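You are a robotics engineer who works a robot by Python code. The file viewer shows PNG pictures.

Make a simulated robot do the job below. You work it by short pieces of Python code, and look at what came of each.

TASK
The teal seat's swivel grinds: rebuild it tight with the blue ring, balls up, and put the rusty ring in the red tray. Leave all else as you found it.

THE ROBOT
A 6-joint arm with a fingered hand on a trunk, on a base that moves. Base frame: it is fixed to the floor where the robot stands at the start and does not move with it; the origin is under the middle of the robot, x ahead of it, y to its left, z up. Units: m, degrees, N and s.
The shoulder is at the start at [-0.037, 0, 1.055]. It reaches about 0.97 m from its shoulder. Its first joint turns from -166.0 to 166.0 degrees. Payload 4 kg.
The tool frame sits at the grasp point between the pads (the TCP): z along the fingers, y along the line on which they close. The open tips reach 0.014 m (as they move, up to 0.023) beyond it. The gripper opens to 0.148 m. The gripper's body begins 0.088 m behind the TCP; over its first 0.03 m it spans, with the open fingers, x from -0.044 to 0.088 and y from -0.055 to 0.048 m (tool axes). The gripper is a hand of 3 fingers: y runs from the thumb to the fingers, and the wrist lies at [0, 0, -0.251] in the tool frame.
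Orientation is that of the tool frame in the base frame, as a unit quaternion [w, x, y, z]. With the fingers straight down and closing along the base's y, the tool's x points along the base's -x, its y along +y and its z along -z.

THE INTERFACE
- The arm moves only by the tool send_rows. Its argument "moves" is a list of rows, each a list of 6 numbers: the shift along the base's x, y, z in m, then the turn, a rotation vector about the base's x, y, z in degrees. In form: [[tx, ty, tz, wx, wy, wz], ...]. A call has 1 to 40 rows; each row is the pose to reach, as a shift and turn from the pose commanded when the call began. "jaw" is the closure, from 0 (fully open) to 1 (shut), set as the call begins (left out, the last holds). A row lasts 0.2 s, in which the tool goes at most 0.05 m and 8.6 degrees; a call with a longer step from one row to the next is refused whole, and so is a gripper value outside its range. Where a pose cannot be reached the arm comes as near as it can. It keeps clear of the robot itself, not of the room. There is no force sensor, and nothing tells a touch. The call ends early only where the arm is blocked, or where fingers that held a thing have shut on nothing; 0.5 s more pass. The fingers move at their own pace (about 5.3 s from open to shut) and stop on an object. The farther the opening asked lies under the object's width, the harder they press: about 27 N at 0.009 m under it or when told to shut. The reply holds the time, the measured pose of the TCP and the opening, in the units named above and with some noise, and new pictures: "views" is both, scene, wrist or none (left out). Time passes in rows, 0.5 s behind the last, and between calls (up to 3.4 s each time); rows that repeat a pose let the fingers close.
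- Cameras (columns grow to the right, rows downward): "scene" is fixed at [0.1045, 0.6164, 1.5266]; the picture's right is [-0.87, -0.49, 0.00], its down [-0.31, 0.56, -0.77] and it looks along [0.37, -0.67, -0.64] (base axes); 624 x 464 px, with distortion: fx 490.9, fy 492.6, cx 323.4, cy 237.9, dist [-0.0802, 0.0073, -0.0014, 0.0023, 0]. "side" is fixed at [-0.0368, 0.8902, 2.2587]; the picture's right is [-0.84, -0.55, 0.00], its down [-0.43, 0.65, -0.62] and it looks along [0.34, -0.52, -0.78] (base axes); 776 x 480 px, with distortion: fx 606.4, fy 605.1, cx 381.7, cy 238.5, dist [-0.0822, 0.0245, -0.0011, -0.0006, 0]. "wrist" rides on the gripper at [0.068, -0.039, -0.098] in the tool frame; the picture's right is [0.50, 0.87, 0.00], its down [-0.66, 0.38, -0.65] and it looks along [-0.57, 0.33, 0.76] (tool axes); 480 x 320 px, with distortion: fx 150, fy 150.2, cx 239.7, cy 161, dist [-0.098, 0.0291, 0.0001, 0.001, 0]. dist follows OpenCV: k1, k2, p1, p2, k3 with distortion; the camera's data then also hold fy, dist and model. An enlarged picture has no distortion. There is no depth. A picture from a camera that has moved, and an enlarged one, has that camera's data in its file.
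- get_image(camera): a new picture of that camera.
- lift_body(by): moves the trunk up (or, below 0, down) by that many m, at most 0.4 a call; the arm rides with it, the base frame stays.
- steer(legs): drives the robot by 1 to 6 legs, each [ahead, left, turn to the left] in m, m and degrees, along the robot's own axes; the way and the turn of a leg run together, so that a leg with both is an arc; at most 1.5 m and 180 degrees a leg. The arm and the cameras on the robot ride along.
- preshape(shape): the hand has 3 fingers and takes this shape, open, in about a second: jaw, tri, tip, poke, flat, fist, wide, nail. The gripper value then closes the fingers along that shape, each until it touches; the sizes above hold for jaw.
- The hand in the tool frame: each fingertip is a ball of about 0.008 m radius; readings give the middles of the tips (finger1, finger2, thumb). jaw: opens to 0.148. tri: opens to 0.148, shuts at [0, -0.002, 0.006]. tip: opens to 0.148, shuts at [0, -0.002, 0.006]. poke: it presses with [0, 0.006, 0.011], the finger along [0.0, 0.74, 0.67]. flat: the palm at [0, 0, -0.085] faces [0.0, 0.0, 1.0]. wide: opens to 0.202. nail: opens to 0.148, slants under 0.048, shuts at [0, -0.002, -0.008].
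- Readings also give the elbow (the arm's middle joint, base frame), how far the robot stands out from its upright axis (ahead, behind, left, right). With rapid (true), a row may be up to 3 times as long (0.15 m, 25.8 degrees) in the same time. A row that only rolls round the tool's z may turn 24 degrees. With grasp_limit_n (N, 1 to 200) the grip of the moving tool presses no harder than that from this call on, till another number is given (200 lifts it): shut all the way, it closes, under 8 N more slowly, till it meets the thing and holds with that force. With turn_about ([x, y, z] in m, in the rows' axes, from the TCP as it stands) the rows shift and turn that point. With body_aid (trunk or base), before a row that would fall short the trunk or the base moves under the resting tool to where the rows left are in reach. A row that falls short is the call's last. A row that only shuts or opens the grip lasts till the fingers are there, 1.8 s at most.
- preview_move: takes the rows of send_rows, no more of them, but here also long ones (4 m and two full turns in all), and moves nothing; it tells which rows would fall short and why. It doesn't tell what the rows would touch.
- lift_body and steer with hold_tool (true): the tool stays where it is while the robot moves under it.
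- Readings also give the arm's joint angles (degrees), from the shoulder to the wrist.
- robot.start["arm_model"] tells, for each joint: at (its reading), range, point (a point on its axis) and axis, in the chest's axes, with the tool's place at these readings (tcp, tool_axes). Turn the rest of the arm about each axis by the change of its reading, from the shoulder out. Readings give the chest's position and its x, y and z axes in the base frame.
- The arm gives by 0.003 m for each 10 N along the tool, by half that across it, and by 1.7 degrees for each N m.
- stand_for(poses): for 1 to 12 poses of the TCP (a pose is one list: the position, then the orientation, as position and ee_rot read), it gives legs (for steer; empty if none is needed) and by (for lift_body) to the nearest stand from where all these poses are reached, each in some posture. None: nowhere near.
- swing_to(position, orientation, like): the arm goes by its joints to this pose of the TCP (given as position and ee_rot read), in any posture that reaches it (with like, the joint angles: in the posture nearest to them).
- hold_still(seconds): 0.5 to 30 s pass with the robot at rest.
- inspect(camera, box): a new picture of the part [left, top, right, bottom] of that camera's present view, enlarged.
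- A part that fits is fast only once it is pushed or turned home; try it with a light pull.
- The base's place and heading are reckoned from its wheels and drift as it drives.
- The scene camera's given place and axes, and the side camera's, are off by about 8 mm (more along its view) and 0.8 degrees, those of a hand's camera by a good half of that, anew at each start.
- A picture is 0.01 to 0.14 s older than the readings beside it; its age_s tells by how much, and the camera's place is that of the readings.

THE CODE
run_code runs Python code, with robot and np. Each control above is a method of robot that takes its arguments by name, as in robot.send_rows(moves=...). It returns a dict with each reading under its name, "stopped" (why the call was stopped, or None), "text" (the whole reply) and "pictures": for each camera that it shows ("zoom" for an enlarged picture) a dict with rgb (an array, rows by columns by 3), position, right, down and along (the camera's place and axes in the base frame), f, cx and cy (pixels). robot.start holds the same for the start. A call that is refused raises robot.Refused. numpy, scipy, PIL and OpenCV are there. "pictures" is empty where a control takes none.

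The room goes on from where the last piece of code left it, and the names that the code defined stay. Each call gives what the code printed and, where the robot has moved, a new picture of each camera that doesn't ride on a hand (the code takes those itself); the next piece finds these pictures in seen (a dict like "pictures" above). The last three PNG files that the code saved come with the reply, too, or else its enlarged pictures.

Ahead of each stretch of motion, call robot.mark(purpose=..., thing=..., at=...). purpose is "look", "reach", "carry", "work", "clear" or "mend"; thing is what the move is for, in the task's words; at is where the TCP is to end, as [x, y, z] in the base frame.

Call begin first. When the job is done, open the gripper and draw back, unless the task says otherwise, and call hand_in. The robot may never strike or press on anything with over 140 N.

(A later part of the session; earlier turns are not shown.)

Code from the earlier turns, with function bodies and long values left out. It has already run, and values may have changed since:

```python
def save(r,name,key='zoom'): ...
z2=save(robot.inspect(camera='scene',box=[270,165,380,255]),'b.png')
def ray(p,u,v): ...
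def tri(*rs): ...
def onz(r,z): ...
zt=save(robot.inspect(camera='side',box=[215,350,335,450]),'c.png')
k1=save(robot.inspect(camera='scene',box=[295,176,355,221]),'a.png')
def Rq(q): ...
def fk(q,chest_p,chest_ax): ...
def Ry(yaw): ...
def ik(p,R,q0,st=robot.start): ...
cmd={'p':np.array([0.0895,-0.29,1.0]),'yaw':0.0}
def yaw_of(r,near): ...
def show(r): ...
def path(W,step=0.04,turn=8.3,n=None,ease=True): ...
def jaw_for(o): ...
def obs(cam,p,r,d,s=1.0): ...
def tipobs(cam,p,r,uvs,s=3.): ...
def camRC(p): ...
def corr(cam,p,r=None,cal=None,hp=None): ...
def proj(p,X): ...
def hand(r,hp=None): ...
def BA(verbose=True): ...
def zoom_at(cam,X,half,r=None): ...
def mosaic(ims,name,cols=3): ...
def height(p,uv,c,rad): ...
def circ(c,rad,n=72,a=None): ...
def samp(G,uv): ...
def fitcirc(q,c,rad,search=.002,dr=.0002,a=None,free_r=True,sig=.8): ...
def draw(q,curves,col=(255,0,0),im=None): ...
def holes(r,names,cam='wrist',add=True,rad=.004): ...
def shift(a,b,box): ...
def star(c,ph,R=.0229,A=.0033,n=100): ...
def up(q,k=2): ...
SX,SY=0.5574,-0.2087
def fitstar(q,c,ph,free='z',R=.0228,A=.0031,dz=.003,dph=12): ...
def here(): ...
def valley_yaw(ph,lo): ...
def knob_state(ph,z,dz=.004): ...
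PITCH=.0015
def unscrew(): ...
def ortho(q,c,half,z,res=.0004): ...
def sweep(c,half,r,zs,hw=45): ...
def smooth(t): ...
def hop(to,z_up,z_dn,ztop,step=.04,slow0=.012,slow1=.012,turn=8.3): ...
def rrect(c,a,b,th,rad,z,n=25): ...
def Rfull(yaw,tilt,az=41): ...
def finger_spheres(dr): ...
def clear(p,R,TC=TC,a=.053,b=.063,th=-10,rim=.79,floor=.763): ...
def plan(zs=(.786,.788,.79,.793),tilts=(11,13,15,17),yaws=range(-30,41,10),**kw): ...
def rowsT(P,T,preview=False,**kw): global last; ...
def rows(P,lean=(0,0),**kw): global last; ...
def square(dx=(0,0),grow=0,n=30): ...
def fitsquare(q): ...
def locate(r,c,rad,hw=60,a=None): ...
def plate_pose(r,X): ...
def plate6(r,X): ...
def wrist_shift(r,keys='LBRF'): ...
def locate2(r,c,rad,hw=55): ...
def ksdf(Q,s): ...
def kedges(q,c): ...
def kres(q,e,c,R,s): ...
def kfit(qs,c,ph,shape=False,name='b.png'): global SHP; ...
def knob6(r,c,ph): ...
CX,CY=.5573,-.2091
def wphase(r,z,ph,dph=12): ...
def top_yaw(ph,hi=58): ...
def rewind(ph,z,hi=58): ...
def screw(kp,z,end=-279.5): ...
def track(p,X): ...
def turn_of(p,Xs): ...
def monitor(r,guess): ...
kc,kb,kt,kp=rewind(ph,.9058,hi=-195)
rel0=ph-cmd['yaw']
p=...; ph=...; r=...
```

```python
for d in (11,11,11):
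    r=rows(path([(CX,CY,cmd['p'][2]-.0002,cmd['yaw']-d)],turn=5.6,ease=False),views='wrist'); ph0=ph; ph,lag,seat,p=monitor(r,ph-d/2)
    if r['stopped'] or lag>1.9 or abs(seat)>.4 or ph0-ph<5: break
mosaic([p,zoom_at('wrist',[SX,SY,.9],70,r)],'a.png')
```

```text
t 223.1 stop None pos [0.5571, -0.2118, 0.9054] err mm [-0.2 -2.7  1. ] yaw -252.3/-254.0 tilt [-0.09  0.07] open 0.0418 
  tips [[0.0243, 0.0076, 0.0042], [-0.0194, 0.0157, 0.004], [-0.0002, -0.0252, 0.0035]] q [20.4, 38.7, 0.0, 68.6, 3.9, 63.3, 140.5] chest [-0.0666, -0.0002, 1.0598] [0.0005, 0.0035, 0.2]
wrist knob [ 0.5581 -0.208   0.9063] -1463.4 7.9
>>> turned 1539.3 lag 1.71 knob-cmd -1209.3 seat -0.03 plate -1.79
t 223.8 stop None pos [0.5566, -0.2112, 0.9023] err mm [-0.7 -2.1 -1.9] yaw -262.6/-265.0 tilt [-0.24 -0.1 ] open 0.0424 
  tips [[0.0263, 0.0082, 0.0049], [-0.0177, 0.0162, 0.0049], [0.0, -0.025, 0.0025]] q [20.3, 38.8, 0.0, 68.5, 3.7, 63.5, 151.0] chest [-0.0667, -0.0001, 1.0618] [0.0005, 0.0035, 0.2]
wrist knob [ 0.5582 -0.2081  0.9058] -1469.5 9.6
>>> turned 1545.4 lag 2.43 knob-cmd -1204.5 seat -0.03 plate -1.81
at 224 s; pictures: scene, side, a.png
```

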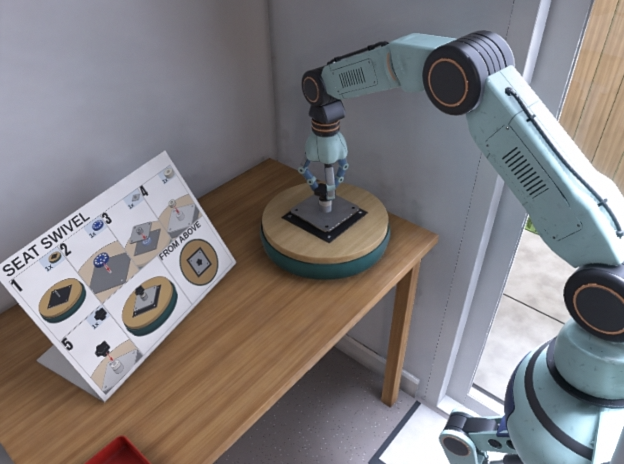

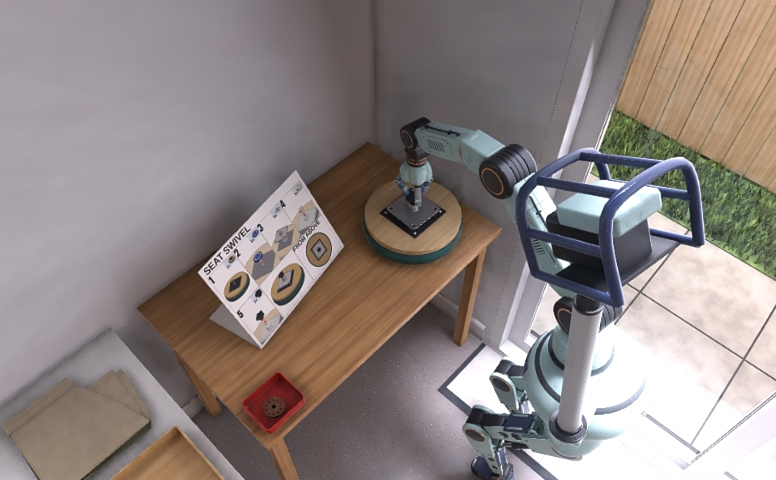

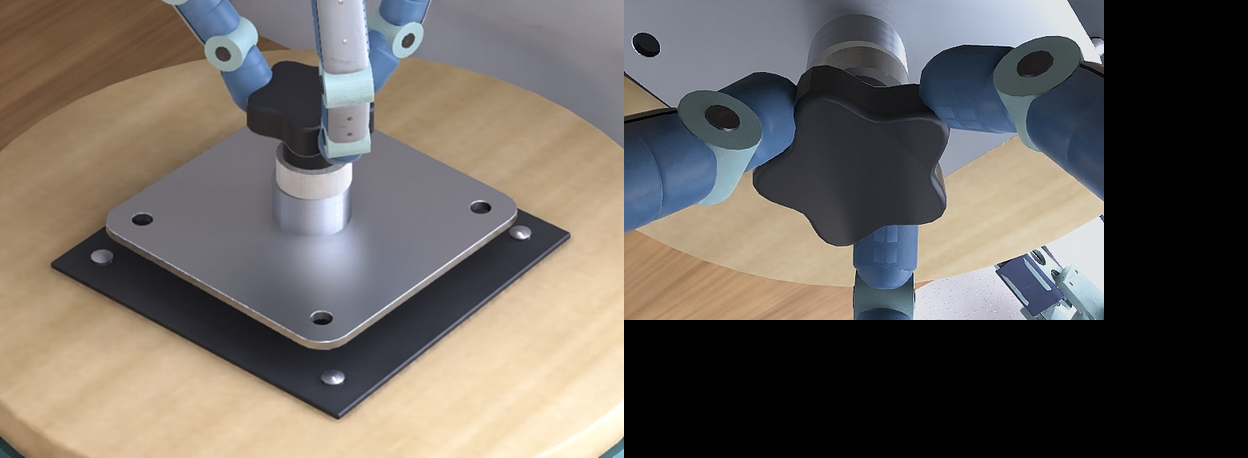

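```python
robot.mark(purpose='clear',thing='star knob of the rebuilt swivel',at=[.42,-.2,1.03])
rows(here(),jaw=jaw_for(.068))
P=np.vstack([[(CX,CY,.918,cmd['yaw']),(CX,CY,.942,cmd['yaw'])],[(x,y,z,cmd['yaw']) for x,y,z in[(.552,-.209,.97),(.533,-.207,.995),(.503,-.205,1.012),(.468,-.203,1.023),(.437,-.201,1.028),(.42,-.2,1.03)]]])
r=rows(P,jaw=jaw_for(.11),views='wrist')
f1=robot.inspect(camera='scene',box=[295,176,355,221])['pictures']['zoom']; f2=robot.inspect(camera='scene',box=[270,165,380,255])['pictures']['zoom']
print('before',fitstar(corr('scene',k1),[SX,SY,.906],44),'after',fitstar(corr('scene',f1),[SX,SY,.906],ph))
mosaic([k1,f1,z2,f2],'a.png',2)
mosaic([zt,robot.inspect(camera='side',box=[215,350,335,450])['pictures']['zoom']],'b.png',2)
```

```text
t 225.0 stop None pos [0.5572, -0.209, 0.9031] err mm [-0.1  0.1 -1.1] yaw -264.7/-265.0 tilt [-0.24 -0.09] open 0.0684 
  tips [[0.0373, 0.0201, 0.0065], [-0.0372, 0.022, 0.0054], [0.0007, -0.0404, 0.0061]] q [20.2, 38.8, 0.0, 68.4, 3.8, 63.5, 153.1] chest [-0.0663, 0.0003, 1.0618] [0.0005, 0.0035, 0.2]
t 227.1 stop None pos [0.4183, -0.1981, 1.0283] err mm [-1.7  1.9 -1.7] yaw -264.7/-265.0 tilt [-0.16 -0.01] open 0.1091 
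  tips [[0.0542, 0.0308, 0.0064], [-0.0541, 0.0314, 0.0062], [0.0001, -0.0629, 0.0052]] q [25.9, 11.5, 0.0, 94.6, 4.8, 65.0, 147.1] chest [-0.0662, 0.0003, 1.0618] [0.0005, 0.0035, 0.2]
before (array([ 0.557 , -0.2089,  0.9054]), np.float64(43.44706448824335), np.float64(7.303786478396224)) after (array([ 0.557 , -0.2089,  0.9055]), np.float64(-1469.194220755455), np.float64(7.8705631930654505))
at 227 s; pictures: scene, side, a.png, b.png
```

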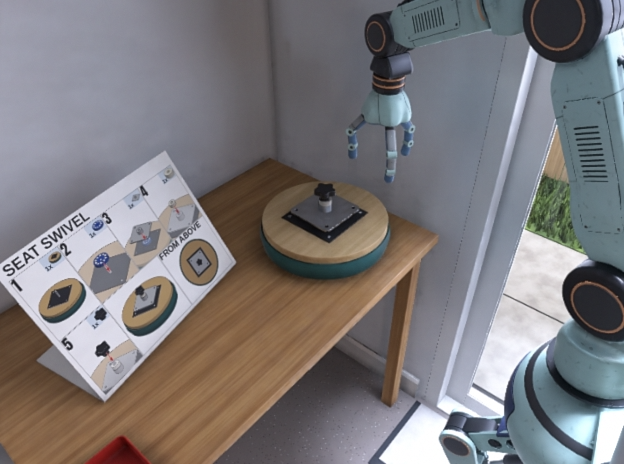

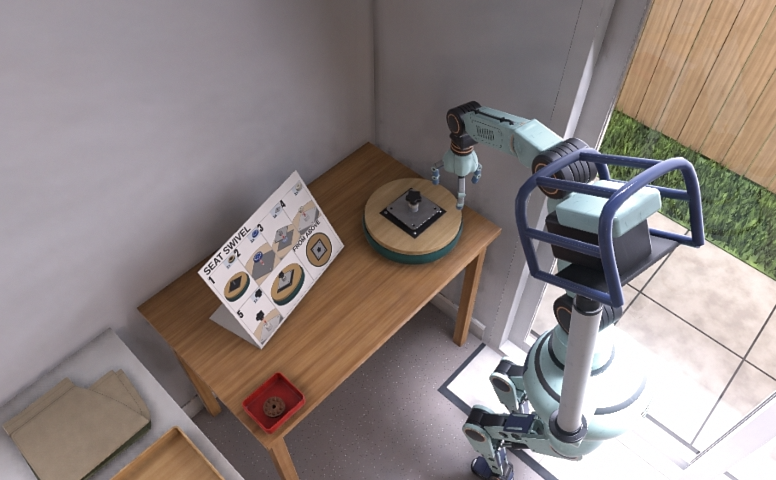

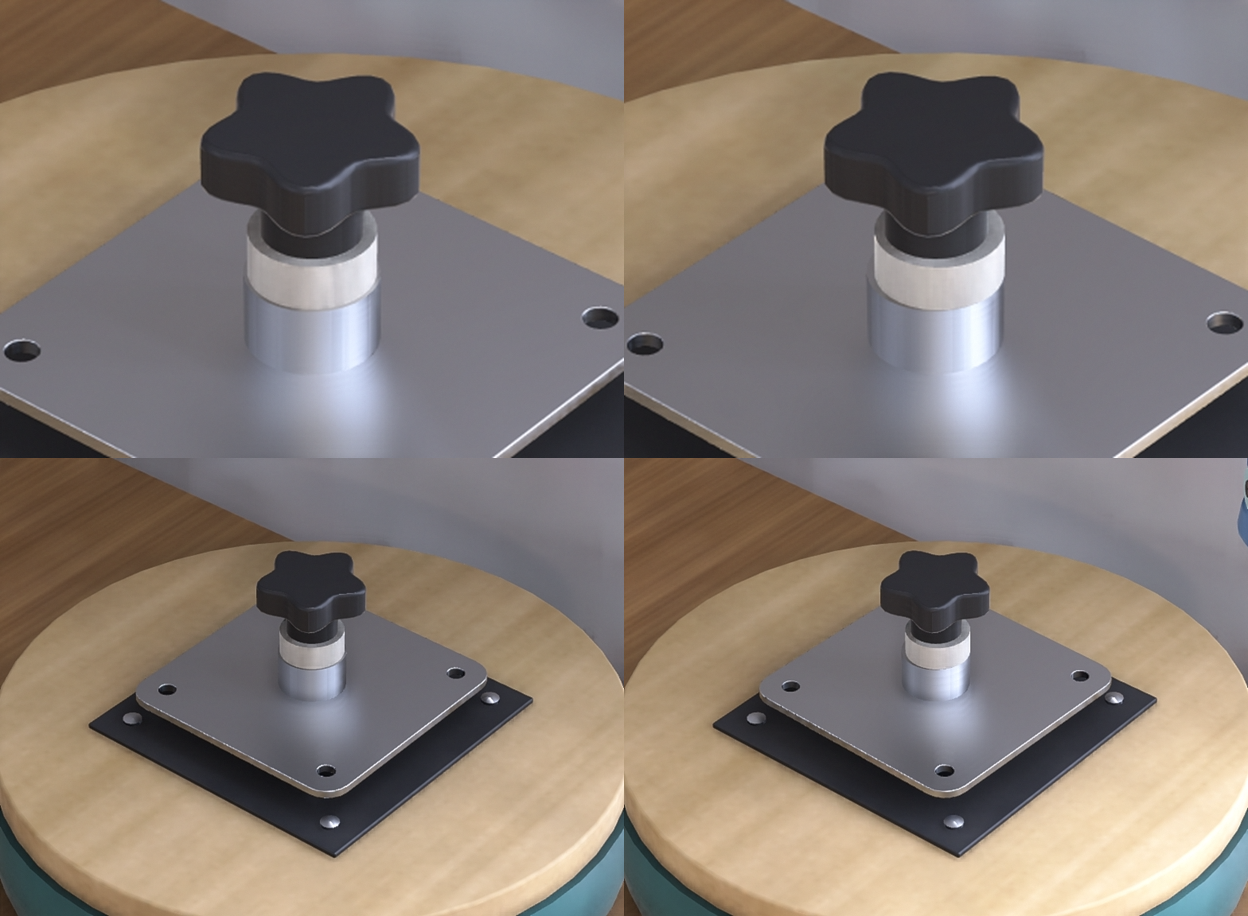

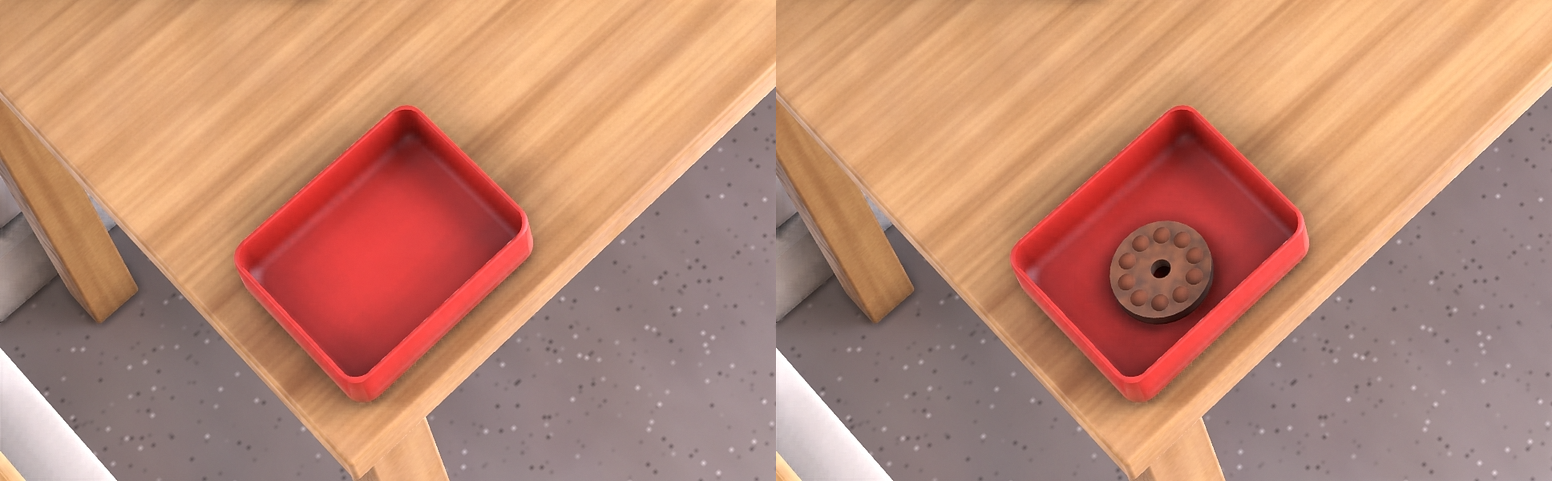

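Request:
hand_in()

```text
Handed in.
```

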